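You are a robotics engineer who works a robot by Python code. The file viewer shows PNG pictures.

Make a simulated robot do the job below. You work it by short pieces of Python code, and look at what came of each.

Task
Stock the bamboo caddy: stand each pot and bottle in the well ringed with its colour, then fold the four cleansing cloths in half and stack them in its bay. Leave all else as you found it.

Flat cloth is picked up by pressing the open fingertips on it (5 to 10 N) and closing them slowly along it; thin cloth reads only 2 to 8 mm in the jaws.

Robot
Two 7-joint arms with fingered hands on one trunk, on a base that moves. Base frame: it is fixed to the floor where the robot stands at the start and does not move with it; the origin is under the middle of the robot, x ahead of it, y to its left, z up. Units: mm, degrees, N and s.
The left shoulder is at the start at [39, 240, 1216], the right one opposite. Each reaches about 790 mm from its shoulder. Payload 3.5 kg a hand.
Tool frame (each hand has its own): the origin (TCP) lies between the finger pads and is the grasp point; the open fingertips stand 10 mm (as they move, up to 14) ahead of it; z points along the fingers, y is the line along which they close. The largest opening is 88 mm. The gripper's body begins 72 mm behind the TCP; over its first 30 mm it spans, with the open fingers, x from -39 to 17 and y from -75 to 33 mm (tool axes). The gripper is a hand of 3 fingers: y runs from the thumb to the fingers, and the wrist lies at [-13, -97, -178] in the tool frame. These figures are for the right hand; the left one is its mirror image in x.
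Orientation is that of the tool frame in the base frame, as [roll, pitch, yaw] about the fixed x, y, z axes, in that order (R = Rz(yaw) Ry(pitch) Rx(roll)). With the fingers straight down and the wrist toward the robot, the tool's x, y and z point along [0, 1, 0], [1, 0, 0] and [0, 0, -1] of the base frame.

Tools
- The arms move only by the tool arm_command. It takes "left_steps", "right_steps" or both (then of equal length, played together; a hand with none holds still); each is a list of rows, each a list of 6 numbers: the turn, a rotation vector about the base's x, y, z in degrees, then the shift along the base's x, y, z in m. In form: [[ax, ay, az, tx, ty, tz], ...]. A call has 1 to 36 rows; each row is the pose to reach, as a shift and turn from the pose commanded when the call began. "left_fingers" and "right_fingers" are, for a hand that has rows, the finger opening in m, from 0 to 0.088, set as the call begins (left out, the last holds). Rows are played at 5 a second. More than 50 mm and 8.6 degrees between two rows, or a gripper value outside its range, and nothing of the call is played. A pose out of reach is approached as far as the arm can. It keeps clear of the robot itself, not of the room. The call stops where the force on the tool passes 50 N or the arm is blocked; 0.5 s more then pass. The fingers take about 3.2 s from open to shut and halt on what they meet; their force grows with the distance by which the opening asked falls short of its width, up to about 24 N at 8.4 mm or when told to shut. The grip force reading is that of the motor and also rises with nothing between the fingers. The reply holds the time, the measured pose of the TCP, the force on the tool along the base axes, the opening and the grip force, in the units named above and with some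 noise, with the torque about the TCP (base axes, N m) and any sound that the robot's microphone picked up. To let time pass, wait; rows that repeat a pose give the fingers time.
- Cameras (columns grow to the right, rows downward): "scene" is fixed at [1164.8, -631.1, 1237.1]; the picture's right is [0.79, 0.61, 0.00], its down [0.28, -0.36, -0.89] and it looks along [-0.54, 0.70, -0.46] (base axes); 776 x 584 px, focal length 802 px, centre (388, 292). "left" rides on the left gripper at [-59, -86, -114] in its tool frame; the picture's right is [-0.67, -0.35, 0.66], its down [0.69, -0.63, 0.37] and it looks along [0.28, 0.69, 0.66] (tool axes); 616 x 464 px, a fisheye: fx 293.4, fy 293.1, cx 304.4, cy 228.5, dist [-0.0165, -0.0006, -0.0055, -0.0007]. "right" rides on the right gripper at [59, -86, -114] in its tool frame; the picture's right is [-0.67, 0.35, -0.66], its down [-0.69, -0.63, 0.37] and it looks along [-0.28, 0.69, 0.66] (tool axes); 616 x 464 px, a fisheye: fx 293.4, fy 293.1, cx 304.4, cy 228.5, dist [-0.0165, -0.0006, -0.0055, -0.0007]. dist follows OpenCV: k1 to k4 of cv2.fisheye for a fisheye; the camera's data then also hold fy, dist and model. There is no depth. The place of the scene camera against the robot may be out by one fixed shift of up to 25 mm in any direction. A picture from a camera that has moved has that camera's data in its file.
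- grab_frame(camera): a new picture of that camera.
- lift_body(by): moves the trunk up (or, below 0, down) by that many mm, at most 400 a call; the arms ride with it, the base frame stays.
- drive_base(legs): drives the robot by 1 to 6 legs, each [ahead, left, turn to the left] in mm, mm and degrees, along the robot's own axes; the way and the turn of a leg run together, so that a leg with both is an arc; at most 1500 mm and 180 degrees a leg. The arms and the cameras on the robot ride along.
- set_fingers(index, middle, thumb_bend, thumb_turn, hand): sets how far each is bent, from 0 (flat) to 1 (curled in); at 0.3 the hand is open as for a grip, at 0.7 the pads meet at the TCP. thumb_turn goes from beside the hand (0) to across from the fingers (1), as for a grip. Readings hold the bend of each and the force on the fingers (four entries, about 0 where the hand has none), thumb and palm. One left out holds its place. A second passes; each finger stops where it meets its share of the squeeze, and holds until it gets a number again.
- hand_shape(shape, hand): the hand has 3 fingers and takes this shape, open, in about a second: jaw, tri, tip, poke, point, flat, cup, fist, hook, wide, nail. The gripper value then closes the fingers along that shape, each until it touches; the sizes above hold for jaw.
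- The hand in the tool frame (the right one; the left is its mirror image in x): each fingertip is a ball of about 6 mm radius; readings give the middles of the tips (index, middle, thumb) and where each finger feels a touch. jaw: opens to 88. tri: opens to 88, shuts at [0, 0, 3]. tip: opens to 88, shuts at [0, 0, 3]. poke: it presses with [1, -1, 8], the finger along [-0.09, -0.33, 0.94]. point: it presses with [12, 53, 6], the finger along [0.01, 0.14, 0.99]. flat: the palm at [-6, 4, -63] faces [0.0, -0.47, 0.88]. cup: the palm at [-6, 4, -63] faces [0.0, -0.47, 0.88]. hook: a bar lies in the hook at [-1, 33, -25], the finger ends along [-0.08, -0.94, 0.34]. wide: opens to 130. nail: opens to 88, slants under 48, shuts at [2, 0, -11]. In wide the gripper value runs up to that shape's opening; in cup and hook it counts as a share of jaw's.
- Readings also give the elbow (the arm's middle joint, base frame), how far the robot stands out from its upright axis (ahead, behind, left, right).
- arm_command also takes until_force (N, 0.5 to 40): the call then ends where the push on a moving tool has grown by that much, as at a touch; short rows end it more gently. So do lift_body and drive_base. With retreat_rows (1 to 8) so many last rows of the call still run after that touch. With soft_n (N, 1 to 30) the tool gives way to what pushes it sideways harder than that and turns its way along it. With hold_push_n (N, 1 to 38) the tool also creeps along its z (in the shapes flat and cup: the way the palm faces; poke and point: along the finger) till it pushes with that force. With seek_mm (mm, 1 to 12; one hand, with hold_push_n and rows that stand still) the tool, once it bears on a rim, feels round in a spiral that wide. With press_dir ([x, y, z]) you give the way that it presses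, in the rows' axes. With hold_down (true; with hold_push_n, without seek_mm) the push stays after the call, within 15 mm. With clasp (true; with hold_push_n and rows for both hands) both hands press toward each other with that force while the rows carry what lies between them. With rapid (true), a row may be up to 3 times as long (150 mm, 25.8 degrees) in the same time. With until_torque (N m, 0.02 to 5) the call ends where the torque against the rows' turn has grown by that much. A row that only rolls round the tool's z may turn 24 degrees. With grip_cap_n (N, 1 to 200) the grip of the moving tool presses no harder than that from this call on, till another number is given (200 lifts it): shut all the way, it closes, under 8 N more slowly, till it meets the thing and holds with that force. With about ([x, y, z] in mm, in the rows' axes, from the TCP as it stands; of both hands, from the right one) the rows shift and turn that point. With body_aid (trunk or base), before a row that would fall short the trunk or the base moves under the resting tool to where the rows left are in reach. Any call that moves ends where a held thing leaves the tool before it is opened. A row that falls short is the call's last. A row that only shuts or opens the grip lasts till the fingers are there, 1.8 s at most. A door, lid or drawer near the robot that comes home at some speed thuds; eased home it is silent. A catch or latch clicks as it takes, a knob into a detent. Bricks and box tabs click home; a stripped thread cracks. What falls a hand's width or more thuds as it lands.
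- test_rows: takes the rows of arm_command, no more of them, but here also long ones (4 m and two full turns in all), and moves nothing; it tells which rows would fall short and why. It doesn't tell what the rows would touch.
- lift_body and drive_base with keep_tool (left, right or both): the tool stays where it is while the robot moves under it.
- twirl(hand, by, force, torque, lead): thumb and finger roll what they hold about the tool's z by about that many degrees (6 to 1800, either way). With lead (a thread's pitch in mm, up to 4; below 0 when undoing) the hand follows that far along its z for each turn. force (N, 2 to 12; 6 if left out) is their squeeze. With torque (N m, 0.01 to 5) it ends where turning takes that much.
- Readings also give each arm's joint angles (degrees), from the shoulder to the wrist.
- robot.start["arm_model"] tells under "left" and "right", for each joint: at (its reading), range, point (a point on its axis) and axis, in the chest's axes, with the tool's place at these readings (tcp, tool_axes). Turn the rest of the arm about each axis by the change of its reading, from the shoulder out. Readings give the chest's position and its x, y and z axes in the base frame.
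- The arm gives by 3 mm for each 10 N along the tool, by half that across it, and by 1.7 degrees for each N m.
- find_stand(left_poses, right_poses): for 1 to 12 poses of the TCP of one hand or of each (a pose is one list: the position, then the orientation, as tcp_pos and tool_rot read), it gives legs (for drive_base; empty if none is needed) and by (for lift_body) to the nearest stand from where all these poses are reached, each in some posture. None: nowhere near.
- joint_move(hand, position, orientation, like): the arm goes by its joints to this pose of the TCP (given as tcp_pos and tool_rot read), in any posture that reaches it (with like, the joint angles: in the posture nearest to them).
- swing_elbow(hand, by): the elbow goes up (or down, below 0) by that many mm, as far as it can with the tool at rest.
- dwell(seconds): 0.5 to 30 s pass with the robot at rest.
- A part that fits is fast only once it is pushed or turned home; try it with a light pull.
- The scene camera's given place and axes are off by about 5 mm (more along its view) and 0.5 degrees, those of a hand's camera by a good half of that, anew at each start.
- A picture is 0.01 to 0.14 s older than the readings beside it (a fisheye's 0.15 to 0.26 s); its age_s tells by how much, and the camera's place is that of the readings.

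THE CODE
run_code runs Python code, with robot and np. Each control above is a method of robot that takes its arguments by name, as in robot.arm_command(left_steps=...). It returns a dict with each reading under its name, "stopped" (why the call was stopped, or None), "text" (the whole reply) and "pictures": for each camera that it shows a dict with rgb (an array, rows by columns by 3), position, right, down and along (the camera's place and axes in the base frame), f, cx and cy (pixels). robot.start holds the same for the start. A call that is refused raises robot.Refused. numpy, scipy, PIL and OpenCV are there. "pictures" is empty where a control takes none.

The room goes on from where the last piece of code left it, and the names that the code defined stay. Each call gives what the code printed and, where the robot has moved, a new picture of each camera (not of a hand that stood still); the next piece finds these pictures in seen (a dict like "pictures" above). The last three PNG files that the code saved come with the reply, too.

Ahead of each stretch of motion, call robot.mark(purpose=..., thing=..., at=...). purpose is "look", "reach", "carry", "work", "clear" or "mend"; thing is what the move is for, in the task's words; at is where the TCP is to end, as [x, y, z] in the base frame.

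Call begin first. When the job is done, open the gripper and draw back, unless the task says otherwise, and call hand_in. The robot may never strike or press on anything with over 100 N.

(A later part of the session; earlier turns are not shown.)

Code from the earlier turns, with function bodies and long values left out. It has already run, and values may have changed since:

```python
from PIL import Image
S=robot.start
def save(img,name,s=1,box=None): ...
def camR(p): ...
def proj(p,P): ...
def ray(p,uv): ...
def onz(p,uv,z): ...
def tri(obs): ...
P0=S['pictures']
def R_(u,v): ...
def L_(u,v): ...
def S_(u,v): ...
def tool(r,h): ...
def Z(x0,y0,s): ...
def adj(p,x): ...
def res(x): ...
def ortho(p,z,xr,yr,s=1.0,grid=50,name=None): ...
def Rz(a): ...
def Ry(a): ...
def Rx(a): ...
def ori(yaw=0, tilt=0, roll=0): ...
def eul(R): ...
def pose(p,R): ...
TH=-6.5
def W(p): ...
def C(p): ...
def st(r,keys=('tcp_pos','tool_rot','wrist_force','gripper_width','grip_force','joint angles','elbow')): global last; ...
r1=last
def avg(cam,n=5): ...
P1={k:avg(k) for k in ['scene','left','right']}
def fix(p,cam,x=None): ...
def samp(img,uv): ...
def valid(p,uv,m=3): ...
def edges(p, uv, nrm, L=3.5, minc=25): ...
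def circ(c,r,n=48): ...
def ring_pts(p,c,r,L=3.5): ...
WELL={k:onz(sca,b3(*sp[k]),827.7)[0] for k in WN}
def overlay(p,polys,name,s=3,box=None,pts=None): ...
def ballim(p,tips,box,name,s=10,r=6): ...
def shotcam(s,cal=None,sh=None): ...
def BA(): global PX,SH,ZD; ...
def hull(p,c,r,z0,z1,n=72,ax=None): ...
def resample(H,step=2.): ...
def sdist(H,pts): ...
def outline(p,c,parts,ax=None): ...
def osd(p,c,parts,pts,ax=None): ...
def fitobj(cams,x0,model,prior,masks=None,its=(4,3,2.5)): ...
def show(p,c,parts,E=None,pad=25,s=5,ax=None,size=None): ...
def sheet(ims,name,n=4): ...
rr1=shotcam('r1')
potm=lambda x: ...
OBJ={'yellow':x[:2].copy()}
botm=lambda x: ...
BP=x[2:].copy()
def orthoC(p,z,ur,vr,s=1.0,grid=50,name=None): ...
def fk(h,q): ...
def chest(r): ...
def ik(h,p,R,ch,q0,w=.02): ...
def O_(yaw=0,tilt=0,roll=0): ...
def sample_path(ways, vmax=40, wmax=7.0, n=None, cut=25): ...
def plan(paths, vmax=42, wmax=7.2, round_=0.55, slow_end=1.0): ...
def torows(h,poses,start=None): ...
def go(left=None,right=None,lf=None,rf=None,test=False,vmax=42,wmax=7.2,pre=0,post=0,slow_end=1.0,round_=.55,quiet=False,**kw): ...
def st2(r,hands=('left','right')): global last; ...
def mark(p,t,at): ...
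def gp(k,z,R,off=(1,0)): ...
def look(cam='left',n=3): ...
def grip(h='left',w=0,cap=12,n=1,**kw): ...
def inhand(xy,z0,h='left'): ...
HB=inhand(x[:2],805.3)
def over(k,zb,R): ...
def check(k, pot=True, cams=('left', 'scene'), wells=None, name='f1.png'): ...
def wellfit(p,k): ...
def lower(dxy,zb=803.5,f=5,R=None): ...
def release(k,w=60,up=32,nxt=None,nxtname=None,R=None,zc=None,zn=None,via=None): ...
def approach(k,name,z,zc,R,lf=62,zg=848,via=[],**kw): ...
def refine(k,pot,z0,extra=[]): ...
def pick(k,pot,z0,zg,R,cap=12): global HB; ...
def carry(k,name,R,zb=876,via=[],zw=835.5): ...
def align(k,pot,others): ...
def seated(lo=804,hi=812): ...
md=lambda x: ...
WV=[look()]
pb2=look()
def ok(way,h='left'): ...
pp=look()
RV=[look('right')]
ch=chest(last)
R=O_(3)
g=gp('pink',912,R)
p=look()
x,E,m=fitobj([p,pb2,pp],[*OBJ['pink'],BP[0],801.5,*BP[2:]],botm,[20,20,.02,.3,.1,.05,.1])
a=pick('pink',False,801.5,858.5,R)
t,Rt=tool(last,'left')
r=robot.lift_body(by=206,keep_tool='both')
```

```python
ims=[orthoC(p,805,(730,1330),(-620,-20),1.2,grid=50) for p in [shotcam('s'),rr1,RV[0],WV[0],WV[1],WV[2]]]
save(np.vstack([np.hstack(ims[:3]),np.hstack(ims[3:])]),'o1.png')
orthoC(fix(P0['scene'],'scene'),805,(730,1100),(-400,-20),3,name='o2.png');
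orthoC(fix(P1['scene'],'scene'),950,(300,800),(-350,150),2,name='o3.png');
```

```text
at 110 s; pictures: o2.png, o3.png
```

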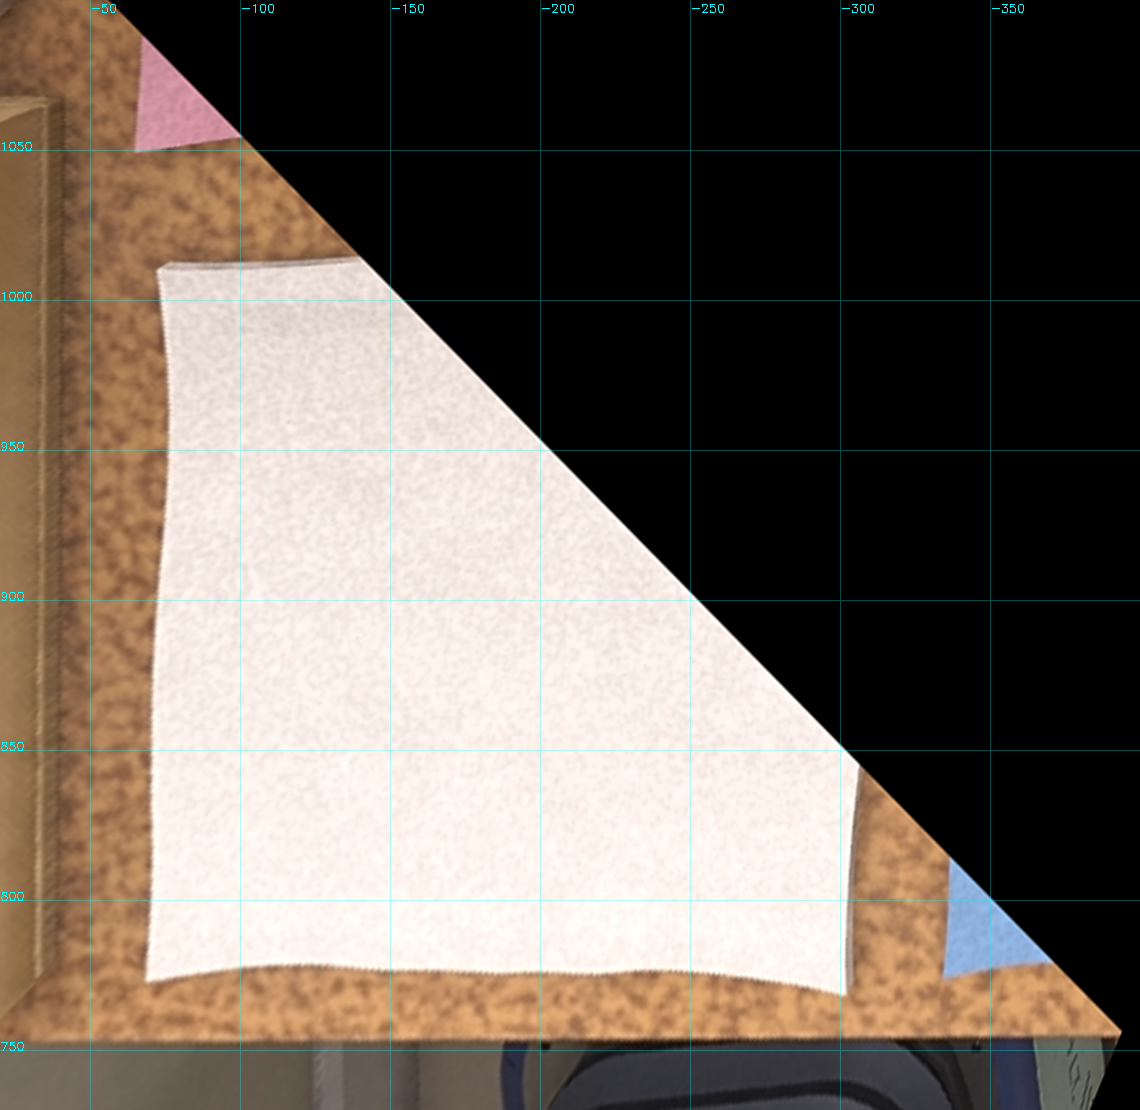

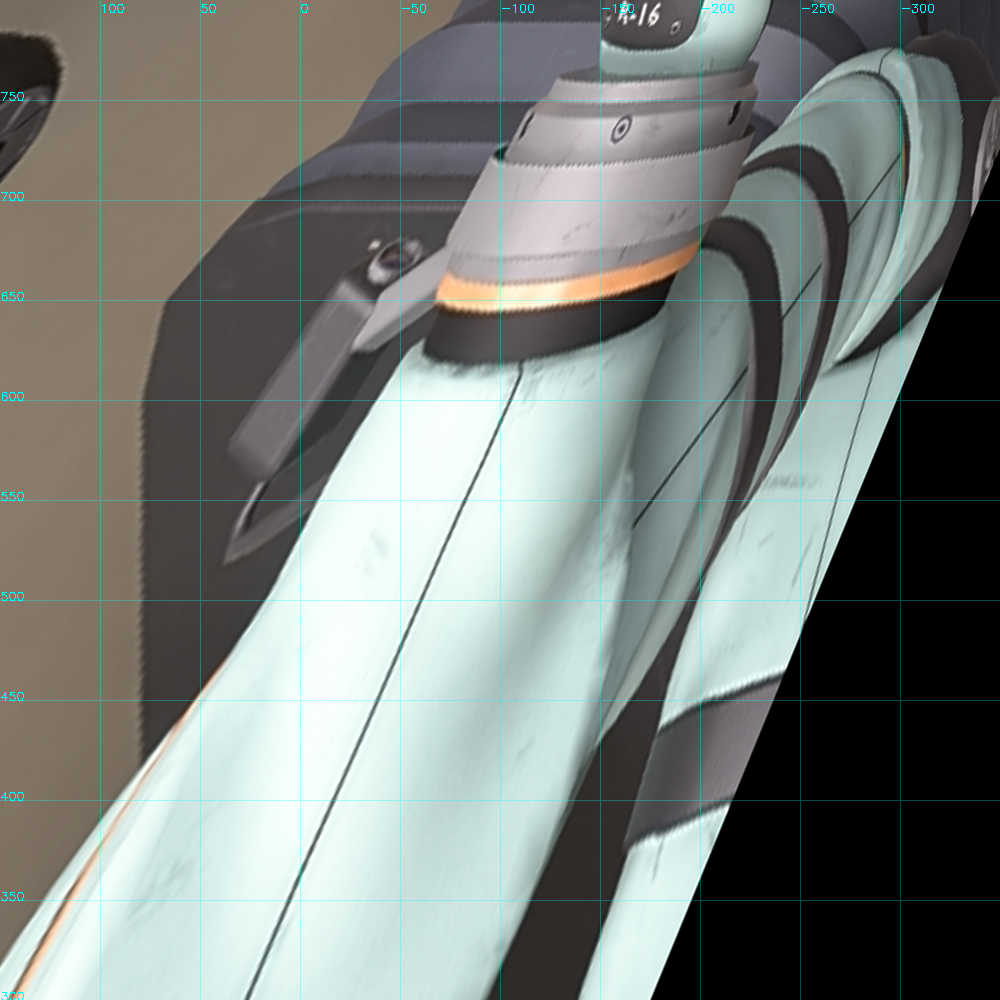

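View /workdir/runs/start0/o1.png

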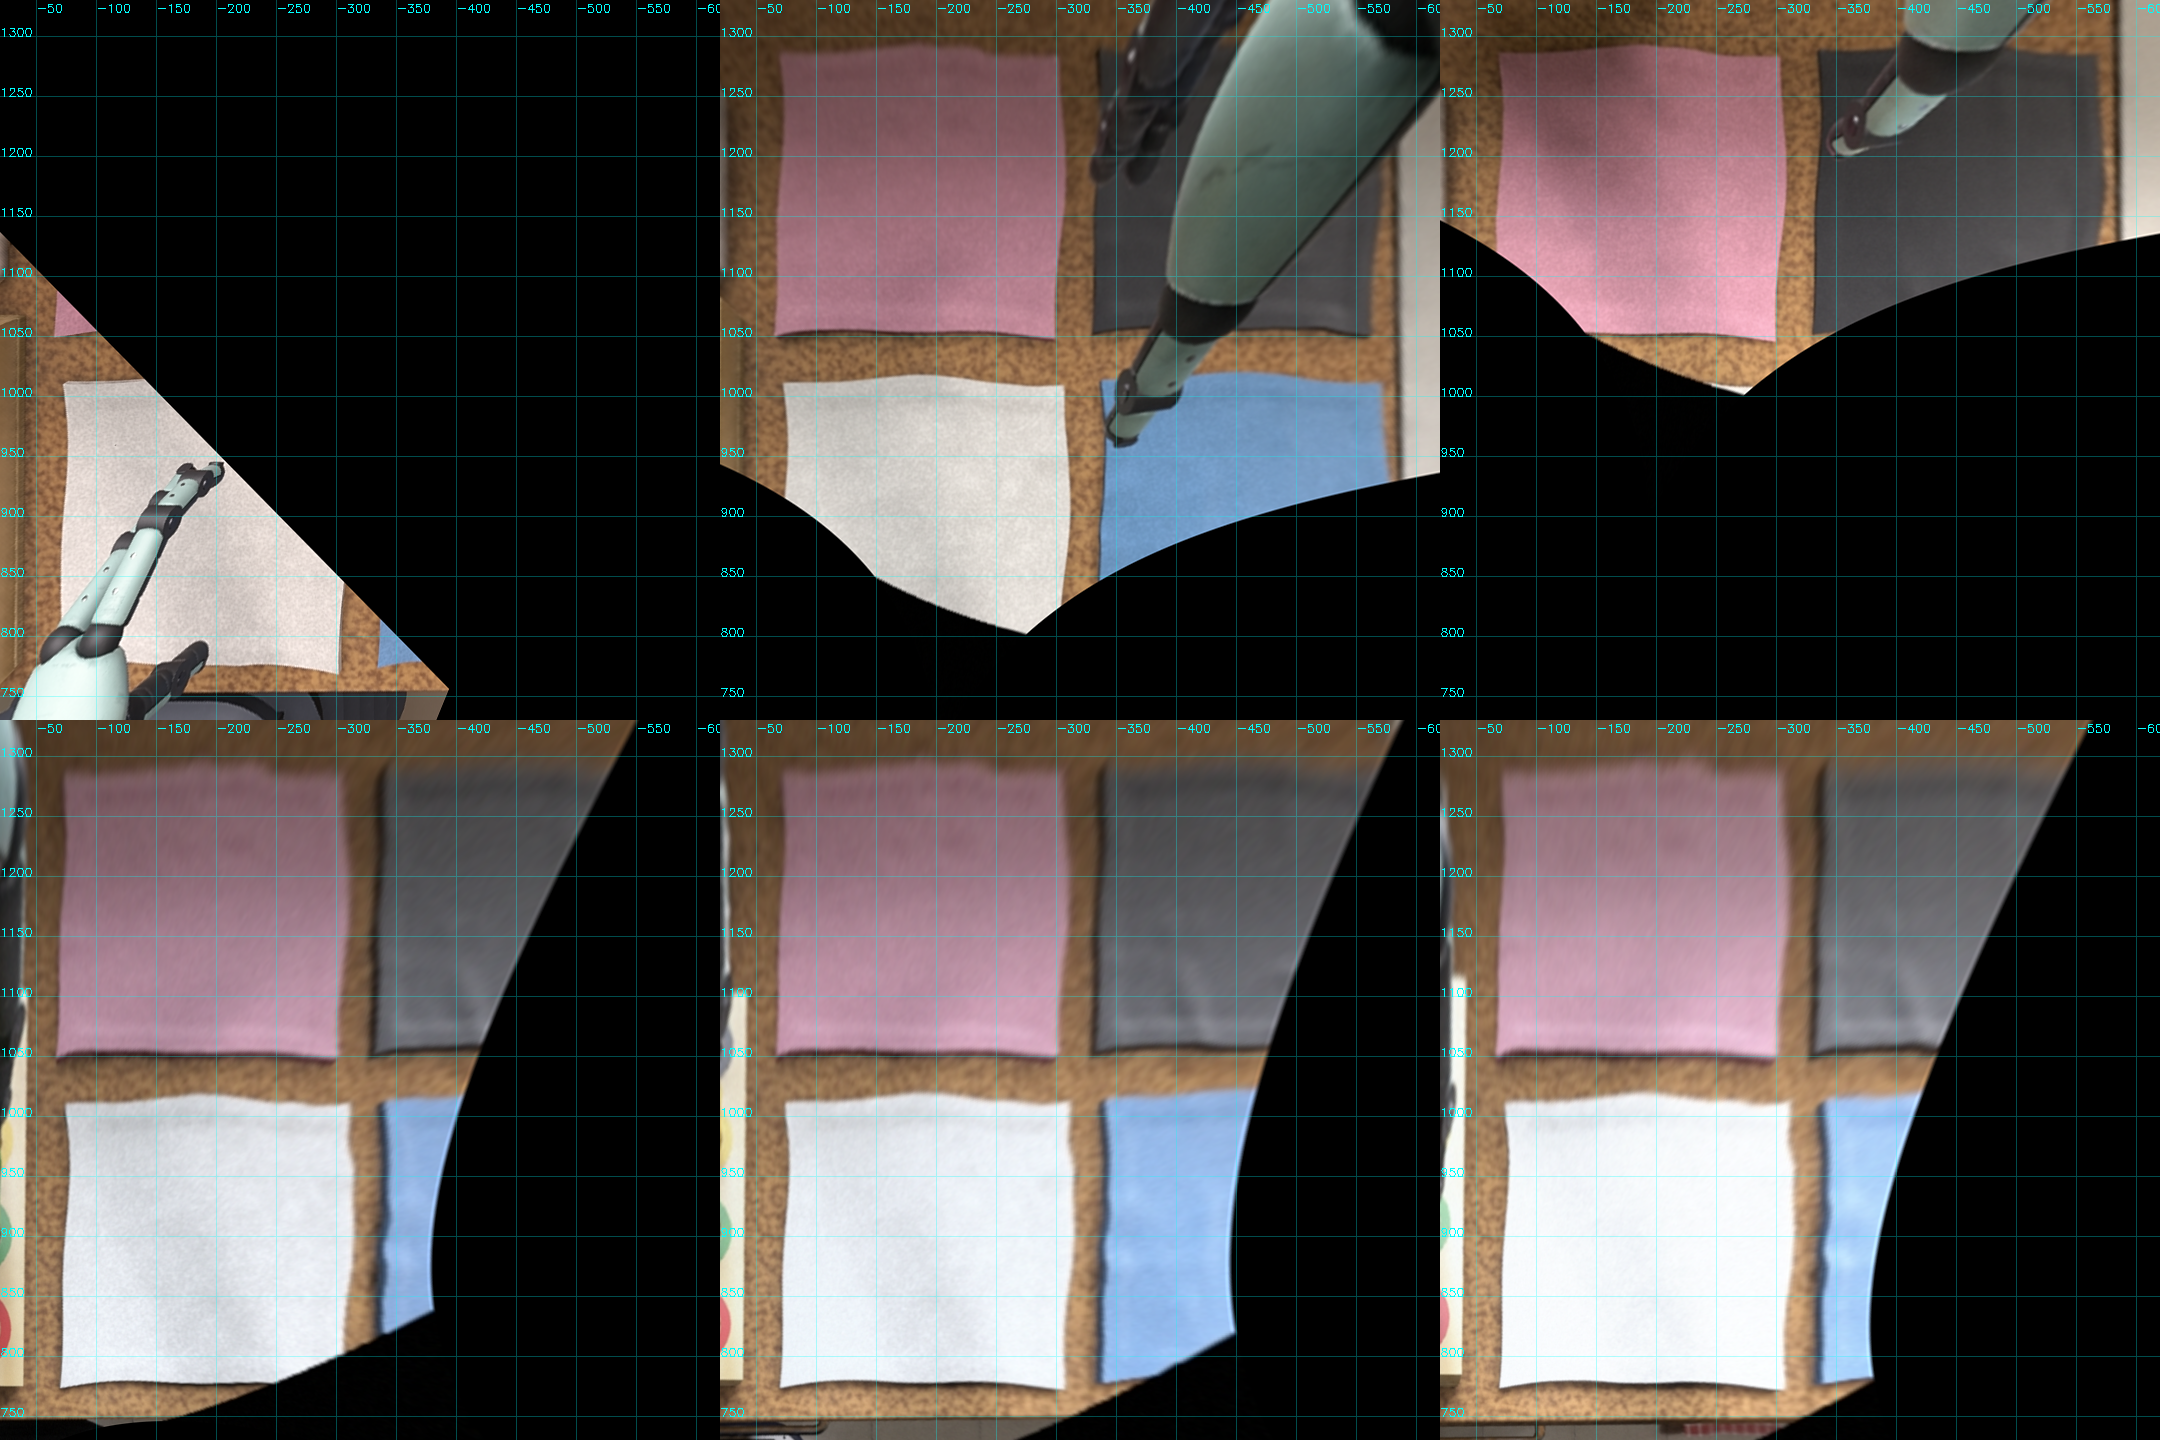

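```python
s0=fix(P0['scene'],'scene'); s1=fix(P1['scene'],'scene')
def bodyortho(p,base,z,name=None):
    q=dict(p); Rb=Rz(base[2]); q['position']=(np.asarray(p['position'])-[base[0],base[1],0])@Rb
    for k in ['right','down','along']: q[k]=np.asarray(p[k])@Rb
    return ortho(q,z,(-100,250),(-250,250),1.4,50)
ims=[]
for z in (945,955,965):
    ims.append(np.hstack([bodyortho(s0,S['robot x, y, heading'],z),bodyortho(s1,r1['robot x, y, heading'],z)]))
save(np.vstack(ims),'g1.png')
save(np.hstack([orthoC(WV[2],711,(600,850),(-250,100),2),orthoC(WV[1],711,(600,850),(-250,100),2)]),'g2.png')
```

```text
at 110 s; pictures: g1.png, g2.png
```

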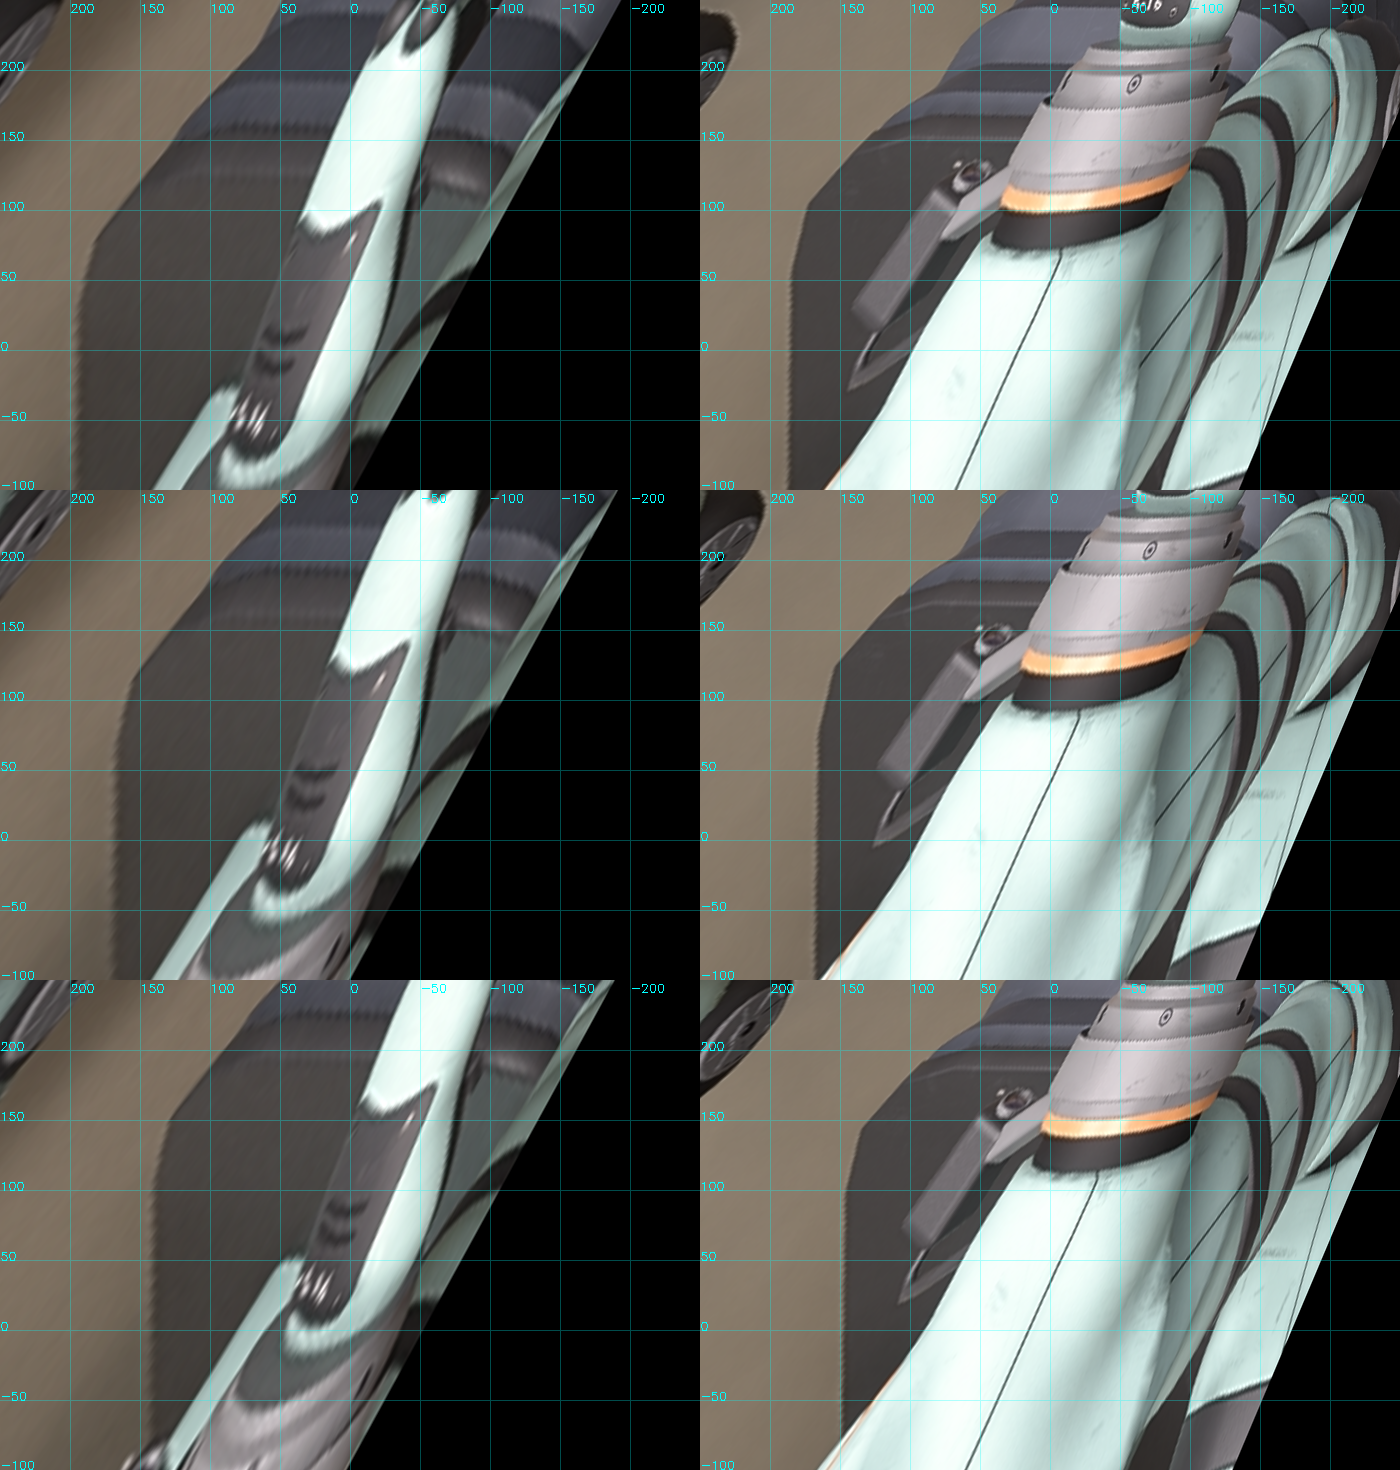

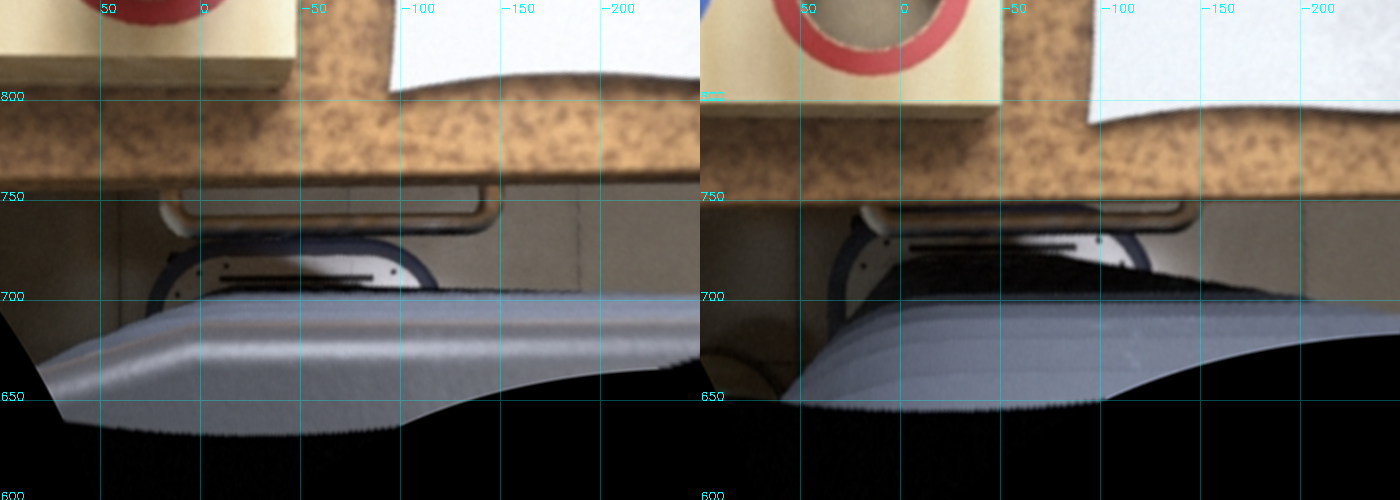

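```python
t,Rt=tool(last,'left'); R=O_(-35); tr_,Rr_=tool(last,'right')
wl=[(over('pink',880,R),R),(over('pink',835.5,R),R)]
wr=[(W([930,-278,915]),O_(0)),(W([893,-278,890]),O_(0))]
go(left=wl,right=wr,test=True)
mark('carry','pink bottle',over('pink',809,R))
go(left=wl,right=wr,post=1,round_=.45,rf=44)
ims,ds=align('pink',False,[])
sheet(ims,'f1.png',2)
```

```text
9 rows: every row is in reach
left fingertips at the last pose, as now bent (base frame): [[1035.0, -55.0, 890.0], [1046.0, -44.0, 890.0], [1010.0, -26.0, 891.0]]
right fingertips at the last pose, as now bent (base frame): [[891.0, -377.0, 889.0], [889.0, -390.0, 890.0], [818.0, -374.0, 890.0]]
t 112.9 stopped: None ["left joints allow a turn about the tool's z of: [260.0, -70.0]", "right joints allow a turn about the tool's z of: [40.0, -320.0]"] chest [530.0, -97.0, 1217.0]
  left uv [1024.0, 77.2, 893.8] rot [179.6, 0.0, 48.6] F [-1.7, -0.5, 0.0] w 24.6 g 8.5 ff [5.6, 3.3, 0.1, 0.0, 8.4, 0.2] 
     elbow [701.0, 227.0, 954.0] q [23.3, 18.8, -8.0, 105.6, 63.6, -99.9, 18.7] tips [[-4.7, 17.5, 2.8], [8.7, 18.1, 3.2], [0.6, -21.1, 2.6]]
  right uv [891.7, -278.1, 892.7] rot [179.8, 0.0, 83.4] F [0.4, 0.5, 1.1] w 43.2 g 0.1 ff [0.0, 0.0, 0.0, 0.1, 0.0, 0.0] 
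     elbow [575.0, -402.0, 920.0] q [-0.3, 14.0, -17.8, 137.1, 36.0, -114.9, 60.8] tips [[5.4, 26.5, 4.2], [-9.6, 28.1, 3.3], [0.0, -29.3, 2.9]]
left thing-model [-1.72 -0.63  0.  ] wells [0. 0. 0.] 0 move by [1.14 0.62 0.  ] [ 15.5 837.1  64.5   9.6  89.4   1.5   1. ] 0.23
scene thing-model [-1.22  0.54  0.  ] wells [ 0.19 -0.07  0.  ] 1 move by [ 0.82 -0.62  0.  ] [1.630e+01 8.371e+02 6.340e+01 1.050e+01 8.940e+01 1.000e-01 5.300e+00] 0.19
at 113 s; pictures: scene, right, left, f1.png
```

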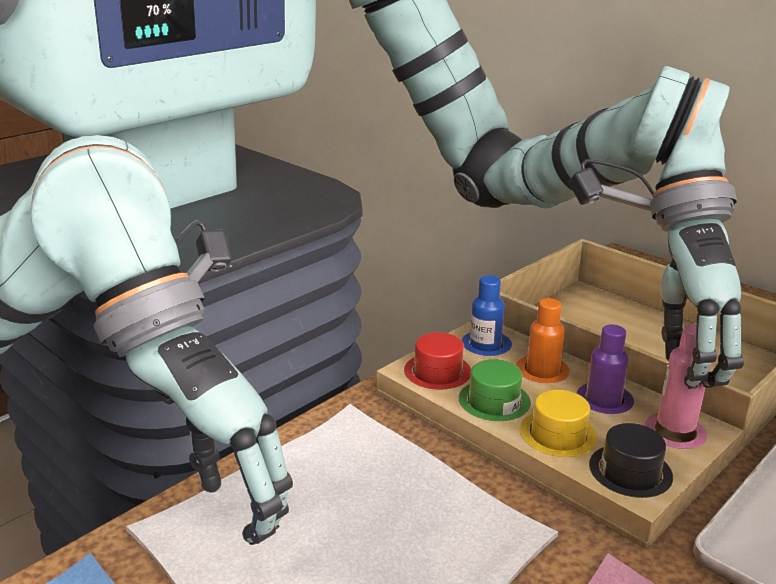

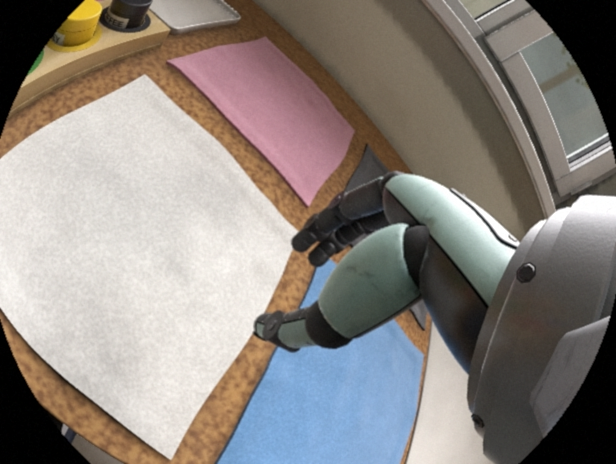

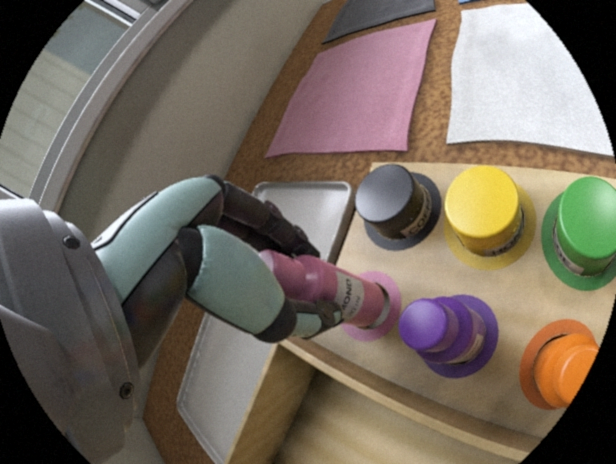

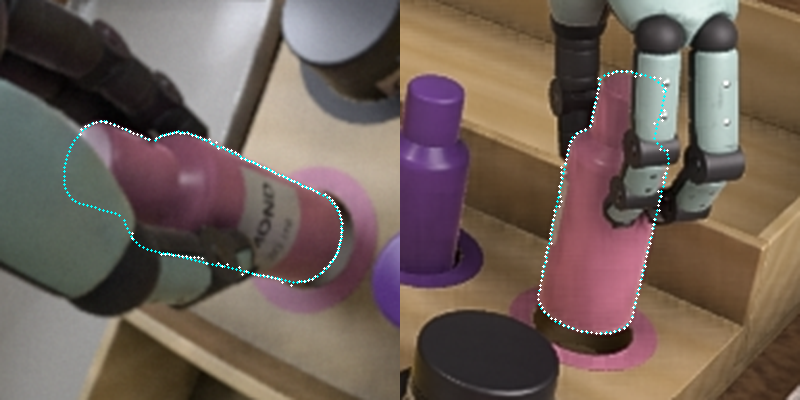

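```python
pl=look('left',5); ps=look('scene',5)
offs=[]
for k in ['pink','purple','orange','black','yellow','green']:
    c,n=wellfit(pl,k); print(k,np.round(C(c-WELL[k]),2),n)
    if n>=14: offs.append(c-WELL[k])
off=np.median(offs,0); print('off',C(off))
pl2=adj(pl,np.r_[-off,0,0,0])
t,R=tool(last,'left'); B=t+R@HB
md=lambda x:(x[:2],[(x[2],x[3],x[3]+x[4]),(x[5],x[3]+x[4]-5,x[3]+x[6])],x[7:9]/100)
x,E,m=fitobj([pl2,ps],[*B[:2],15.6,B[2],*BP[2:],0,0],md,[20,20,.2,2,.5,.2,.3,6,6])
base=x[:2]-x[7:9]/100*x[4]; print(np.round(x,2),m,'tilt uv %',C([*x[7:9],0]),'move',C([*(WELL['pink'][:2]-base),0]))
sheet([show(p,*md(x)[:2],e,pad=40,ax=md(x)[2]) for p,e in zip([pl2,ps],E)],'f1.png',2)
save(np.hstack([np.array(Image.fromarray(pl['rgb']).crop((310,250,410,350)).resize((700,700),Image.LANCZOS)),np.array(Image.fromarray(ps['rgb']).crop((630,360,730,460)).resize((700,700),Image.LANCZOS))]),'f2.png')
```

```text
pink [ 0.05 -0.54  0.  ] 18
purple [ 0.31 -0.25  0.  ] 36
orange [ 0.15 -0.05  0.  ] 34
black [ 0.63 -0.98  0.  ] 36
yellow [ 0.21 -0.5   0.  ] 29
green [ 0.64 -0.75  0.  ] 27
off [ 0.27029108 -0.50298012  0.        ]
[ 1.02849e+03 -3.58200e+01  1.62100e+01  8.37190e+02  6.41800e+01
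  1.04300e+01  8.94100e+01  7.90000e-01  1.94000e+00] 0.27566373563198665 tilt uv % [0.56073966 2.01383754 0.        ] move [ 0.54539739 -0.26627812  0.        ]
at 113 s; pictures: f1.png, f2.png
```

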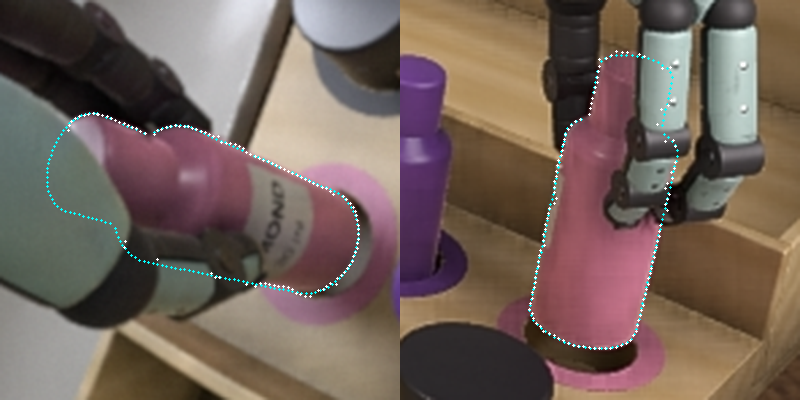

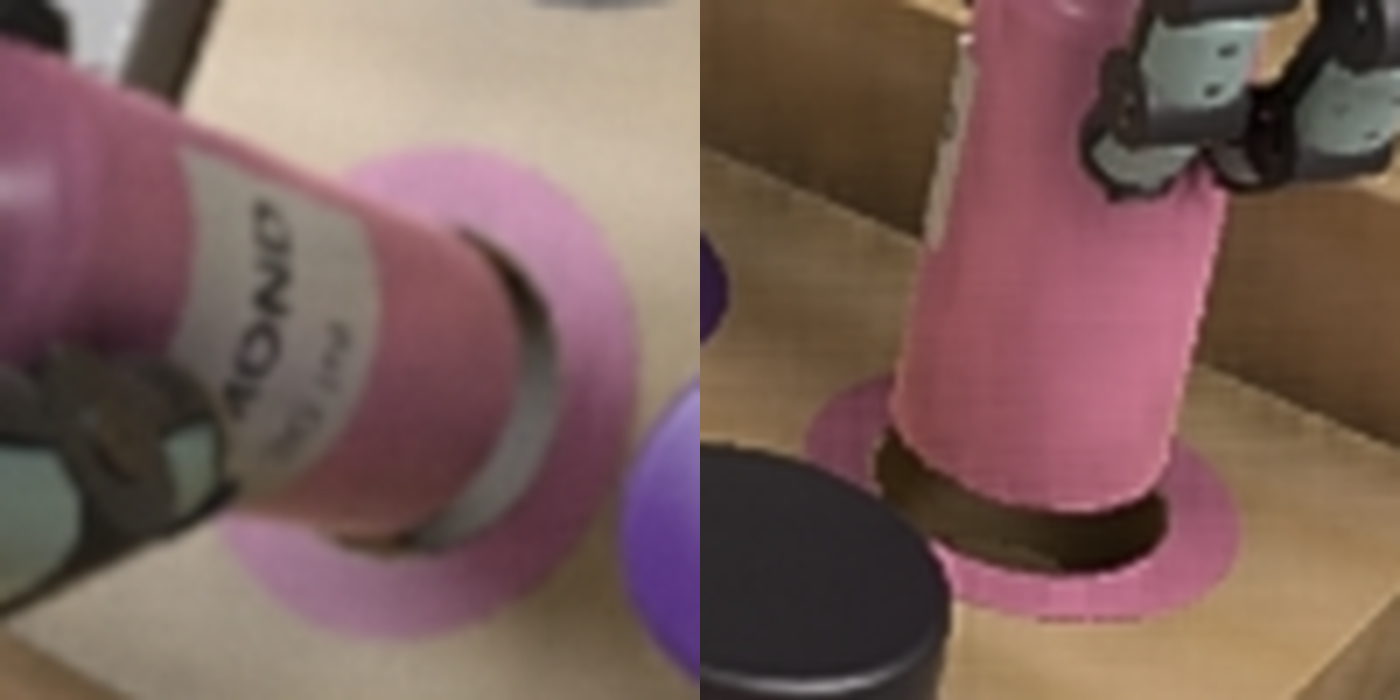

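```python
r=lower(W([.6,-.3,0]),805); seated()
release('pink bottle',42)
```

```text
t 115.0 stopped: stopped in row 7 (left hand): the force on the tool changed by as much as was asked; the commanded pose now lies on the row's line, as far along as the tool got ["left joints allow a turn about the tool's z of: [250.0, -70.0]", "stopped in row 7 (left hand): the force on the tool changed by as much as was asked; the commanded pose now lies on the row's line, as far along as the tool got"] chest [531.0, -97.0, 1217.0]
  left uv [1024.9, 77.5, 866.1] rot [179.6, 0.0, 48.6] F [-0.4, -0.1, -0.4] w 23.7 g 12.6 ff [7.9, 5.0, 0.0, 0.1, 11.7, 0.0] 
     elbow [691.0, 225.0, 950.0] q [21.5, 18.3, -9.0, 102.4, 60.3, -93.8, 14.1] tips [[-4.1, 16.8, 3.6], [8.7, 18.1, 3.2], [0.2, -20.1, 3.4]]
base now [1027.6   79.6  809.4]
t 116.4 stopped: None ["left joints allow a turn about the tool's z of: [250.0, -70.0]"] chest [530.0, -97.0, 1217.0]
  left uv [1024.8, 77.6, 866.0] rot [179.6, 0.0, 48.6] F [-0.4, 0.2, -1.0] w 40.2 g 0.1 ff [0.0, 0.1, 0.0, 0.1, 0.0, 0.1] 
     elbow [691.0, 225.0, 950.0] q [21.4, 18.3, -9.0, 102.4, 60.3, -93.8, 14.0] tips [[-4.8, 26.9, 3.4], [10.5, 27.0, 3.3], [0.4, -27.7, 2.9]]
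at 116 s; pictures: scene, left
```

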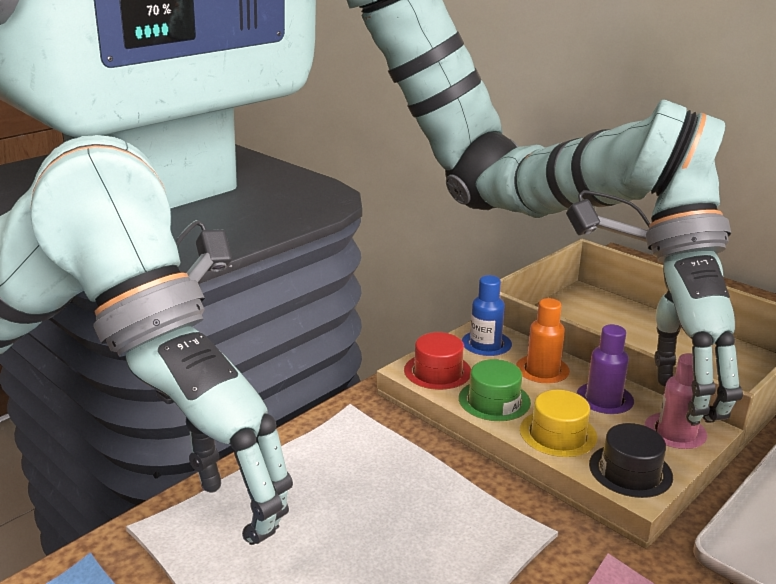

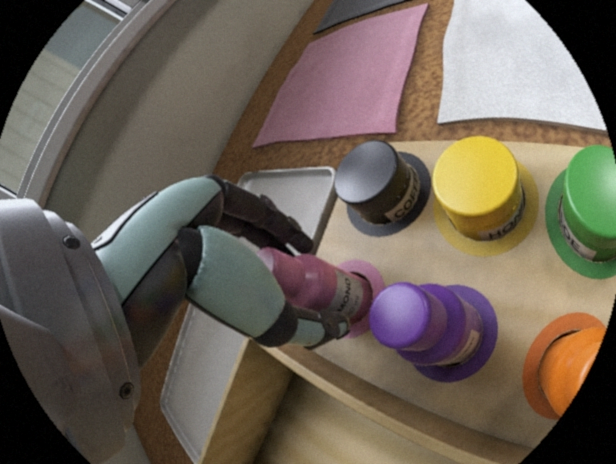

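```python
def basepose(r=None):
    b=(r or last)['robot x, y, heading']; return np.array([b[0],b[1],0.]),b[2]
def emu(p,R,bu,bv,hd):
    # pose that the arm would have if the base stood at (bu,bv,hd), expressed for the base as it stands now
    b,h=basepose(); M=Rz(h-(hd+TH)); return b+M@(p-W([bu,bv,0])),M@R
def pair(c,z,yaw,d=90,tilt=0):
    side=Rz(yaw)@np.array([0,d,0.]); c=np.array([c[0],c[1],z],float)
    return (W(c+side),O_(yaw,tilt)),(W(c-side),O_(yaw,tilt))
def tst(seq,label=''):
    L=[s[0] for s in seq]; Rr=[s[1] for s in seq]
    tx=robot.test_rows(left_steps=torows('left',L),right_steps=torows('right',Rr))['text']
    print(label,'|'.join(l for l in tx.split('\n') if 'fingertips' not in l))
def E2(pr,b): return tuple(emu(*q,*b) for q in pr)
t,Rt=tool(last,'left'); tr_,Rr_=tool(last,'right')
up=((t+[0,0,58],Rt),(tr_,Rr_))
b0=(536,-97,0.6)
for b in [b0,(536,-140,0),(536,-188,0),(510,-188,0),(480,-188,0)]:
    tst([up,E2(pair((893,-188),890,0),b),E2(pair((893,-188),810,0),b)],str(b))
for hd in (40,45,50,55):
    bb=(510,-90,hd)
    tst([up,E2(pair((923,150),1020,90),bb),E2(pair((923,150),920,90),bb),E2(pair((923,200),870,90),bb),E2(pair((923,250),815,90),bb)],str(bb))
```

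```text
(536, -97, 0.6) every row is in reach
(536, -140, 0) every row is in reach
(536, -188, 0) every row is in reach
(510, -188, 0) every row is in reach
(480, -188, 0) every row is in reach
(510, -90, 40) left hand would fall short: row 2, 3, 4, 5 (row 2: the arm would meet the robot's body; short by 4.0 mm and 1.0 degrees; another posture of the arm reaches the last pose; with body_aid the robot looks for a place from which the rows are in reach)
(510, -90, 45) left hand would fall short: row 2, 3, 4 (row 2: the arm would meet the robot's body; short by 5.0 mm and 2.0 degrees; another posture of the arm reaches the last pose; with body_aid the robot looks for a place from which the rows are in reach)
(510, -90, 50) left hand would fall short: row 2, 3, 4 (row 2: the arm would meet the robot's body; short by 7.0 mm and 2.0 degrees; another posture of the arm reaches the last pose; with body_aid the robot looks for a place from which the rows are in reach)
(510, -90, 55) left hand would fall short: row 2, 3, 4 (row 2: the arm would meet the robot's body; short by 8.0 mm and 2.0 degrees; another posture of the arm reaches the last pose; with body_aid the robot looks for a place from which the rows are in reach)
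at 116 s; pictures: scene
```

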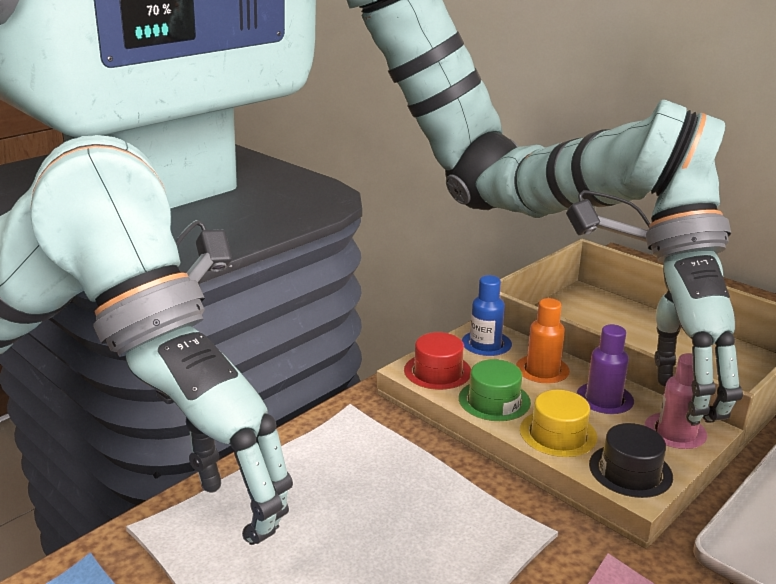

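```python
def tst1(seq,h='left',label=''):
    tx=robot.test_rows(**{h+'_steps':torows(h,seq)})['text']; print(label,tx.split('\n')[0][:170])
pk=pair((893,-188),810,0); pk2=pair((893,-188),900,0)
ch=chest(last)
for hd in (45,):
  bb=(510,-90,hd)
  for yaw in (90,80,70,60):
    for d in (90,80):
      for z,v in ((1020,150),(920,150),(815,250)):
        P=(W([923-d,v,z]),O_(yaw)); tst1([up[0],pk2[0],emu(*P,*bb)],label=f'{hd} yaw{yaw} d{d} z{z}')
q,e,pts=ik('left',*emu(W([833,150,1020]),O_(90),510,-90,45),ch,np.array(last['left_joint angles'])); print(q.round(),e,(C(pts)-[536,-97,0]).round())
```

```text
45 yaw90 d90 z1020 left hand would fall short: row 3 (row 3: the arm would meet the robot's body; short by 89.0 mm and 30.0 degrees; another posture of the arm reaches the last pose; with b
45 yaw90 d90 z920 left hand would fall short: row 3 (row 3: the arm would meet the robot's body; short by 26.0 mm and 17.0 degrees; another posture of the arm reaches the last pose; with b
45 yaw90 d90 z815 every row is in reach
45 yaw90 d80 z1020 left hand would fall short: row 3 (row 3: the arm would meet the robot's body; short by 7.0 mm and 2.0 degrees; another posture of the arm reaches the last pose; with bod
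45 yaw90 d80 z920 left hand would fall short: row 3 (row 3: the arm would meet the robot's body; short by 28.0 mm and 16.0 degrees; another posture of the arm reaches the last pose; with b
45 yaw90 d80 z815 every row is in reach
45 yaw80 d90 z1020 every row is in reach
45 yaw80 d90 z920 left hand would fall short: row 3 (row 3: the arm would meet the robot's body; short by 13.0 mm and 7.0 degrees; the last pose is in reach with the trunk moved by -50.0 m
45 yaw80 d90 z815 every row is in reach
45 yaw80 d80 z1020 every row is in reach
45 yaw80 d80 z920 left hand would fall short: row 3 (row 3: the arm would meet the robot's body; short by 12.0 mm and 5.0 degrees; the last pose is in reach with the trunk moved by -50.0 m
45 yaw80 d80 z815 every row is in reach
45 yaw70 d90 z1020 every row is in reach
45 yaw70 d90 z920 every row is in reach
45 yaw70 d90 z815 every row is in reach
45 yaw70 d80 z1020 every row is in reach
45 yaw70 d80 z920 every row is in reach
45 yaw70 d80 z815 every row is in reach
45 yaw60 d90 z1020 every row is in reach
45 yaw60 d90 z920 every row is in reach
45 yaw60 d90 z815 every row is in reach
45 yaw60 d80 z1020 every row is in reach
45 yaw60 d80 z920 every row is in reach
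45 yaw60 d80 z815 every row is in reach
[  34.  -23.  -37.  101.   28. -164.  139.] 40.91880865180083 [[  31.  172. 1215.]
 [  41.  239. 1218.]
 [  75.  200. 1143.]
 [ 168.   91.  986.]
 [ 219.   24. 1031.]
 [ 300.  -86. 1170.]
 [ 332.  -68. 1129.]]
at 116 s; pictures: scene
```

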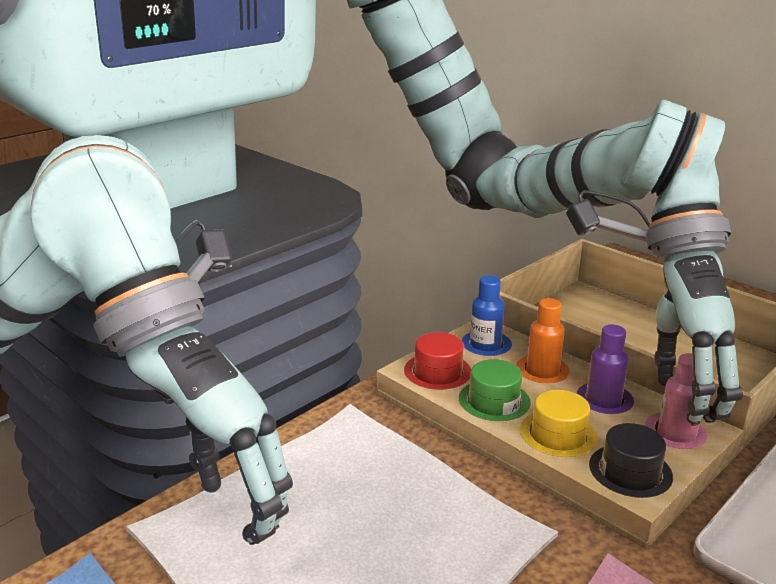

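```python
R0=O_(0)
Lp=W([893,-98,0]); Rp=W([890,-280,0]); zz=lambda p,z:np.r_[p[:2],z]
wl=[(t+[0,0,60],Rt),(zz(Lp,900)+W([15,15,0]),O_(-3)),(zz(Lp,822),R0)]
wr=[(tr_-[0,0,2],Rr_),(zz(Rp,880),R0),(zz(Rp,822),R0)]
go(left=wl,right=wr,test=True)
mark('reach','white cleansing cloth',zz(Lp,812))
go(left=wl,right=wr,lf=42,rf=42,post=1,round_=.4,slow_end=1.5)
```

```text
10 rows: every row is in reach
left fingertips at the last pose, as now bent (base frame): [[902.0, -207.0, 818.0], [904.0, -192.0, 819.0], [848.0, -196.0, 819.0]]
right fingertips at the last pose, as now bent (base frame): [[880.0, -377.0, 818.0], [879.0, -391.0, 819.0], [824.0, -376.0, 819.0]]
t 118.9 stopped: None ["left joints allow a turn about the tool's z of: [320.0, -30.0]", "right joints allow a turn about the tool's z of: [40.0, -310.0]"] chest [530.0, -98.0, 1217.0]
  left uv [892.8, -98.7, 821.6] rot [-179.8, -0.3, 83.7] F [-0.4, 0.0, -0.6] w 40.2 g 0.1 ff [0.0, 0.0, 0.1, 0.1, 0.0, 0.1] 
     elbow [680.0, 168.0, 934.0] q [22.0, 10.7, -56.0, 109.9, 25.0, -113.6, 98.5] tips [[-4.8, 26.9, 3.4], [10.5, 27.0, 3.3], [0.4, -27.7, 2.9]]
  right uv [890.1, -280.4, 821.4] rot [179.8, 0.0, 83.4] F [1.3, 0.3, 0.1] w 42.0 g 0.2 ff [0.0, 0.0, 0.0, 0.0, 0.1, 0.0] 
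     elbow [551.0, -432.0, 929.0] q [-4.6, 20.4, -23.4, 127.2, 24.8, -93.1, 58.4] tips [[5.4, 26.5, 4.2], [-8.7, 26.8, 2.6], [-0.4, -27.9, 2.8]]
at 119 s; pictures: scene, right, left
```

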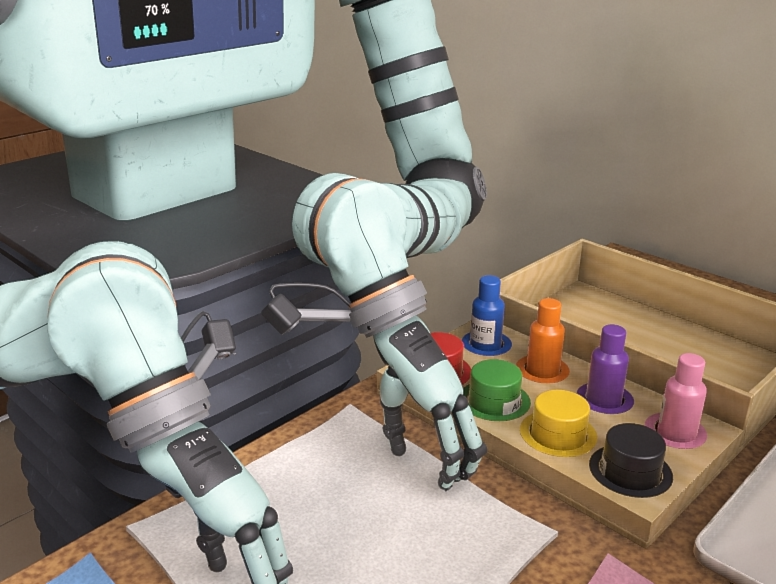

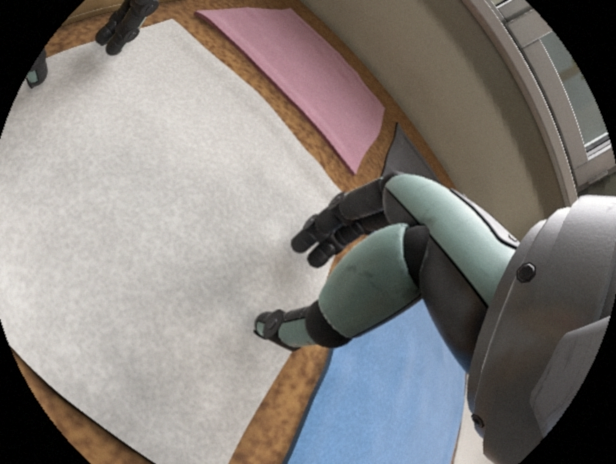

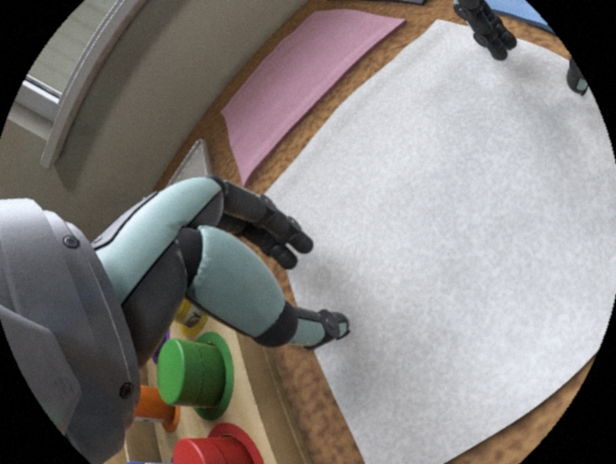

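```python
Z6=[0.]*6
mark('work','white cleansing cloth',zz(Lp,811))
r=robot.arm_command(left_steps=[Z6]*6,right_steps=[Z6]*6,hold_push_n=7,grip_cap_n=200); st2(r)
```

```text
t 120.4 stopped: None ["left joints allow a turn about the tool's z of: [320.0, -30.0]", "right joints allow a turn about the tool's z of: [40.0, -300.0]"] chest [529.0, -98.0, 1217.0]
  left uv [892.8, -98.3, 812.1] rot [-180.0, -0.3, 83.7] F [1.2, 0.5, 5.8] w 42.3 g 0.2 ff [0.0, 0.0, 0.0, 0.0, 0.1, 0.1] 
     elbow [680.0, 170.0, 934.0] q [22.0, 11.2, -57.0, 108.4, 23.6, -111.1, 98.7] tips [[-4.7, 27.2, 2.9], [9.2, 27.2, 3.5], [0.4, -27.7, 2.9]]
  right uv [889.9, -280.5, 812.2] rot [179.6, 0.0, 83.4] F [1.1, 1.9, 9.1] w 42.0 g 0.2 ff [0.0, 0.0, 0.0, 0.0, 0.0, 0.1] 
     elbow [549.0, -435.0, 930.0] q [-4.9, 20.9, -24.1, 125.6, 23.2, -90.3, 58.1] tips [[5.4, 26.5, 4.2], [-8.7, 26.8, 2.6], [-0.2, -26.9, 2.8]]
at 120 s; pictures: scene, right, left
```

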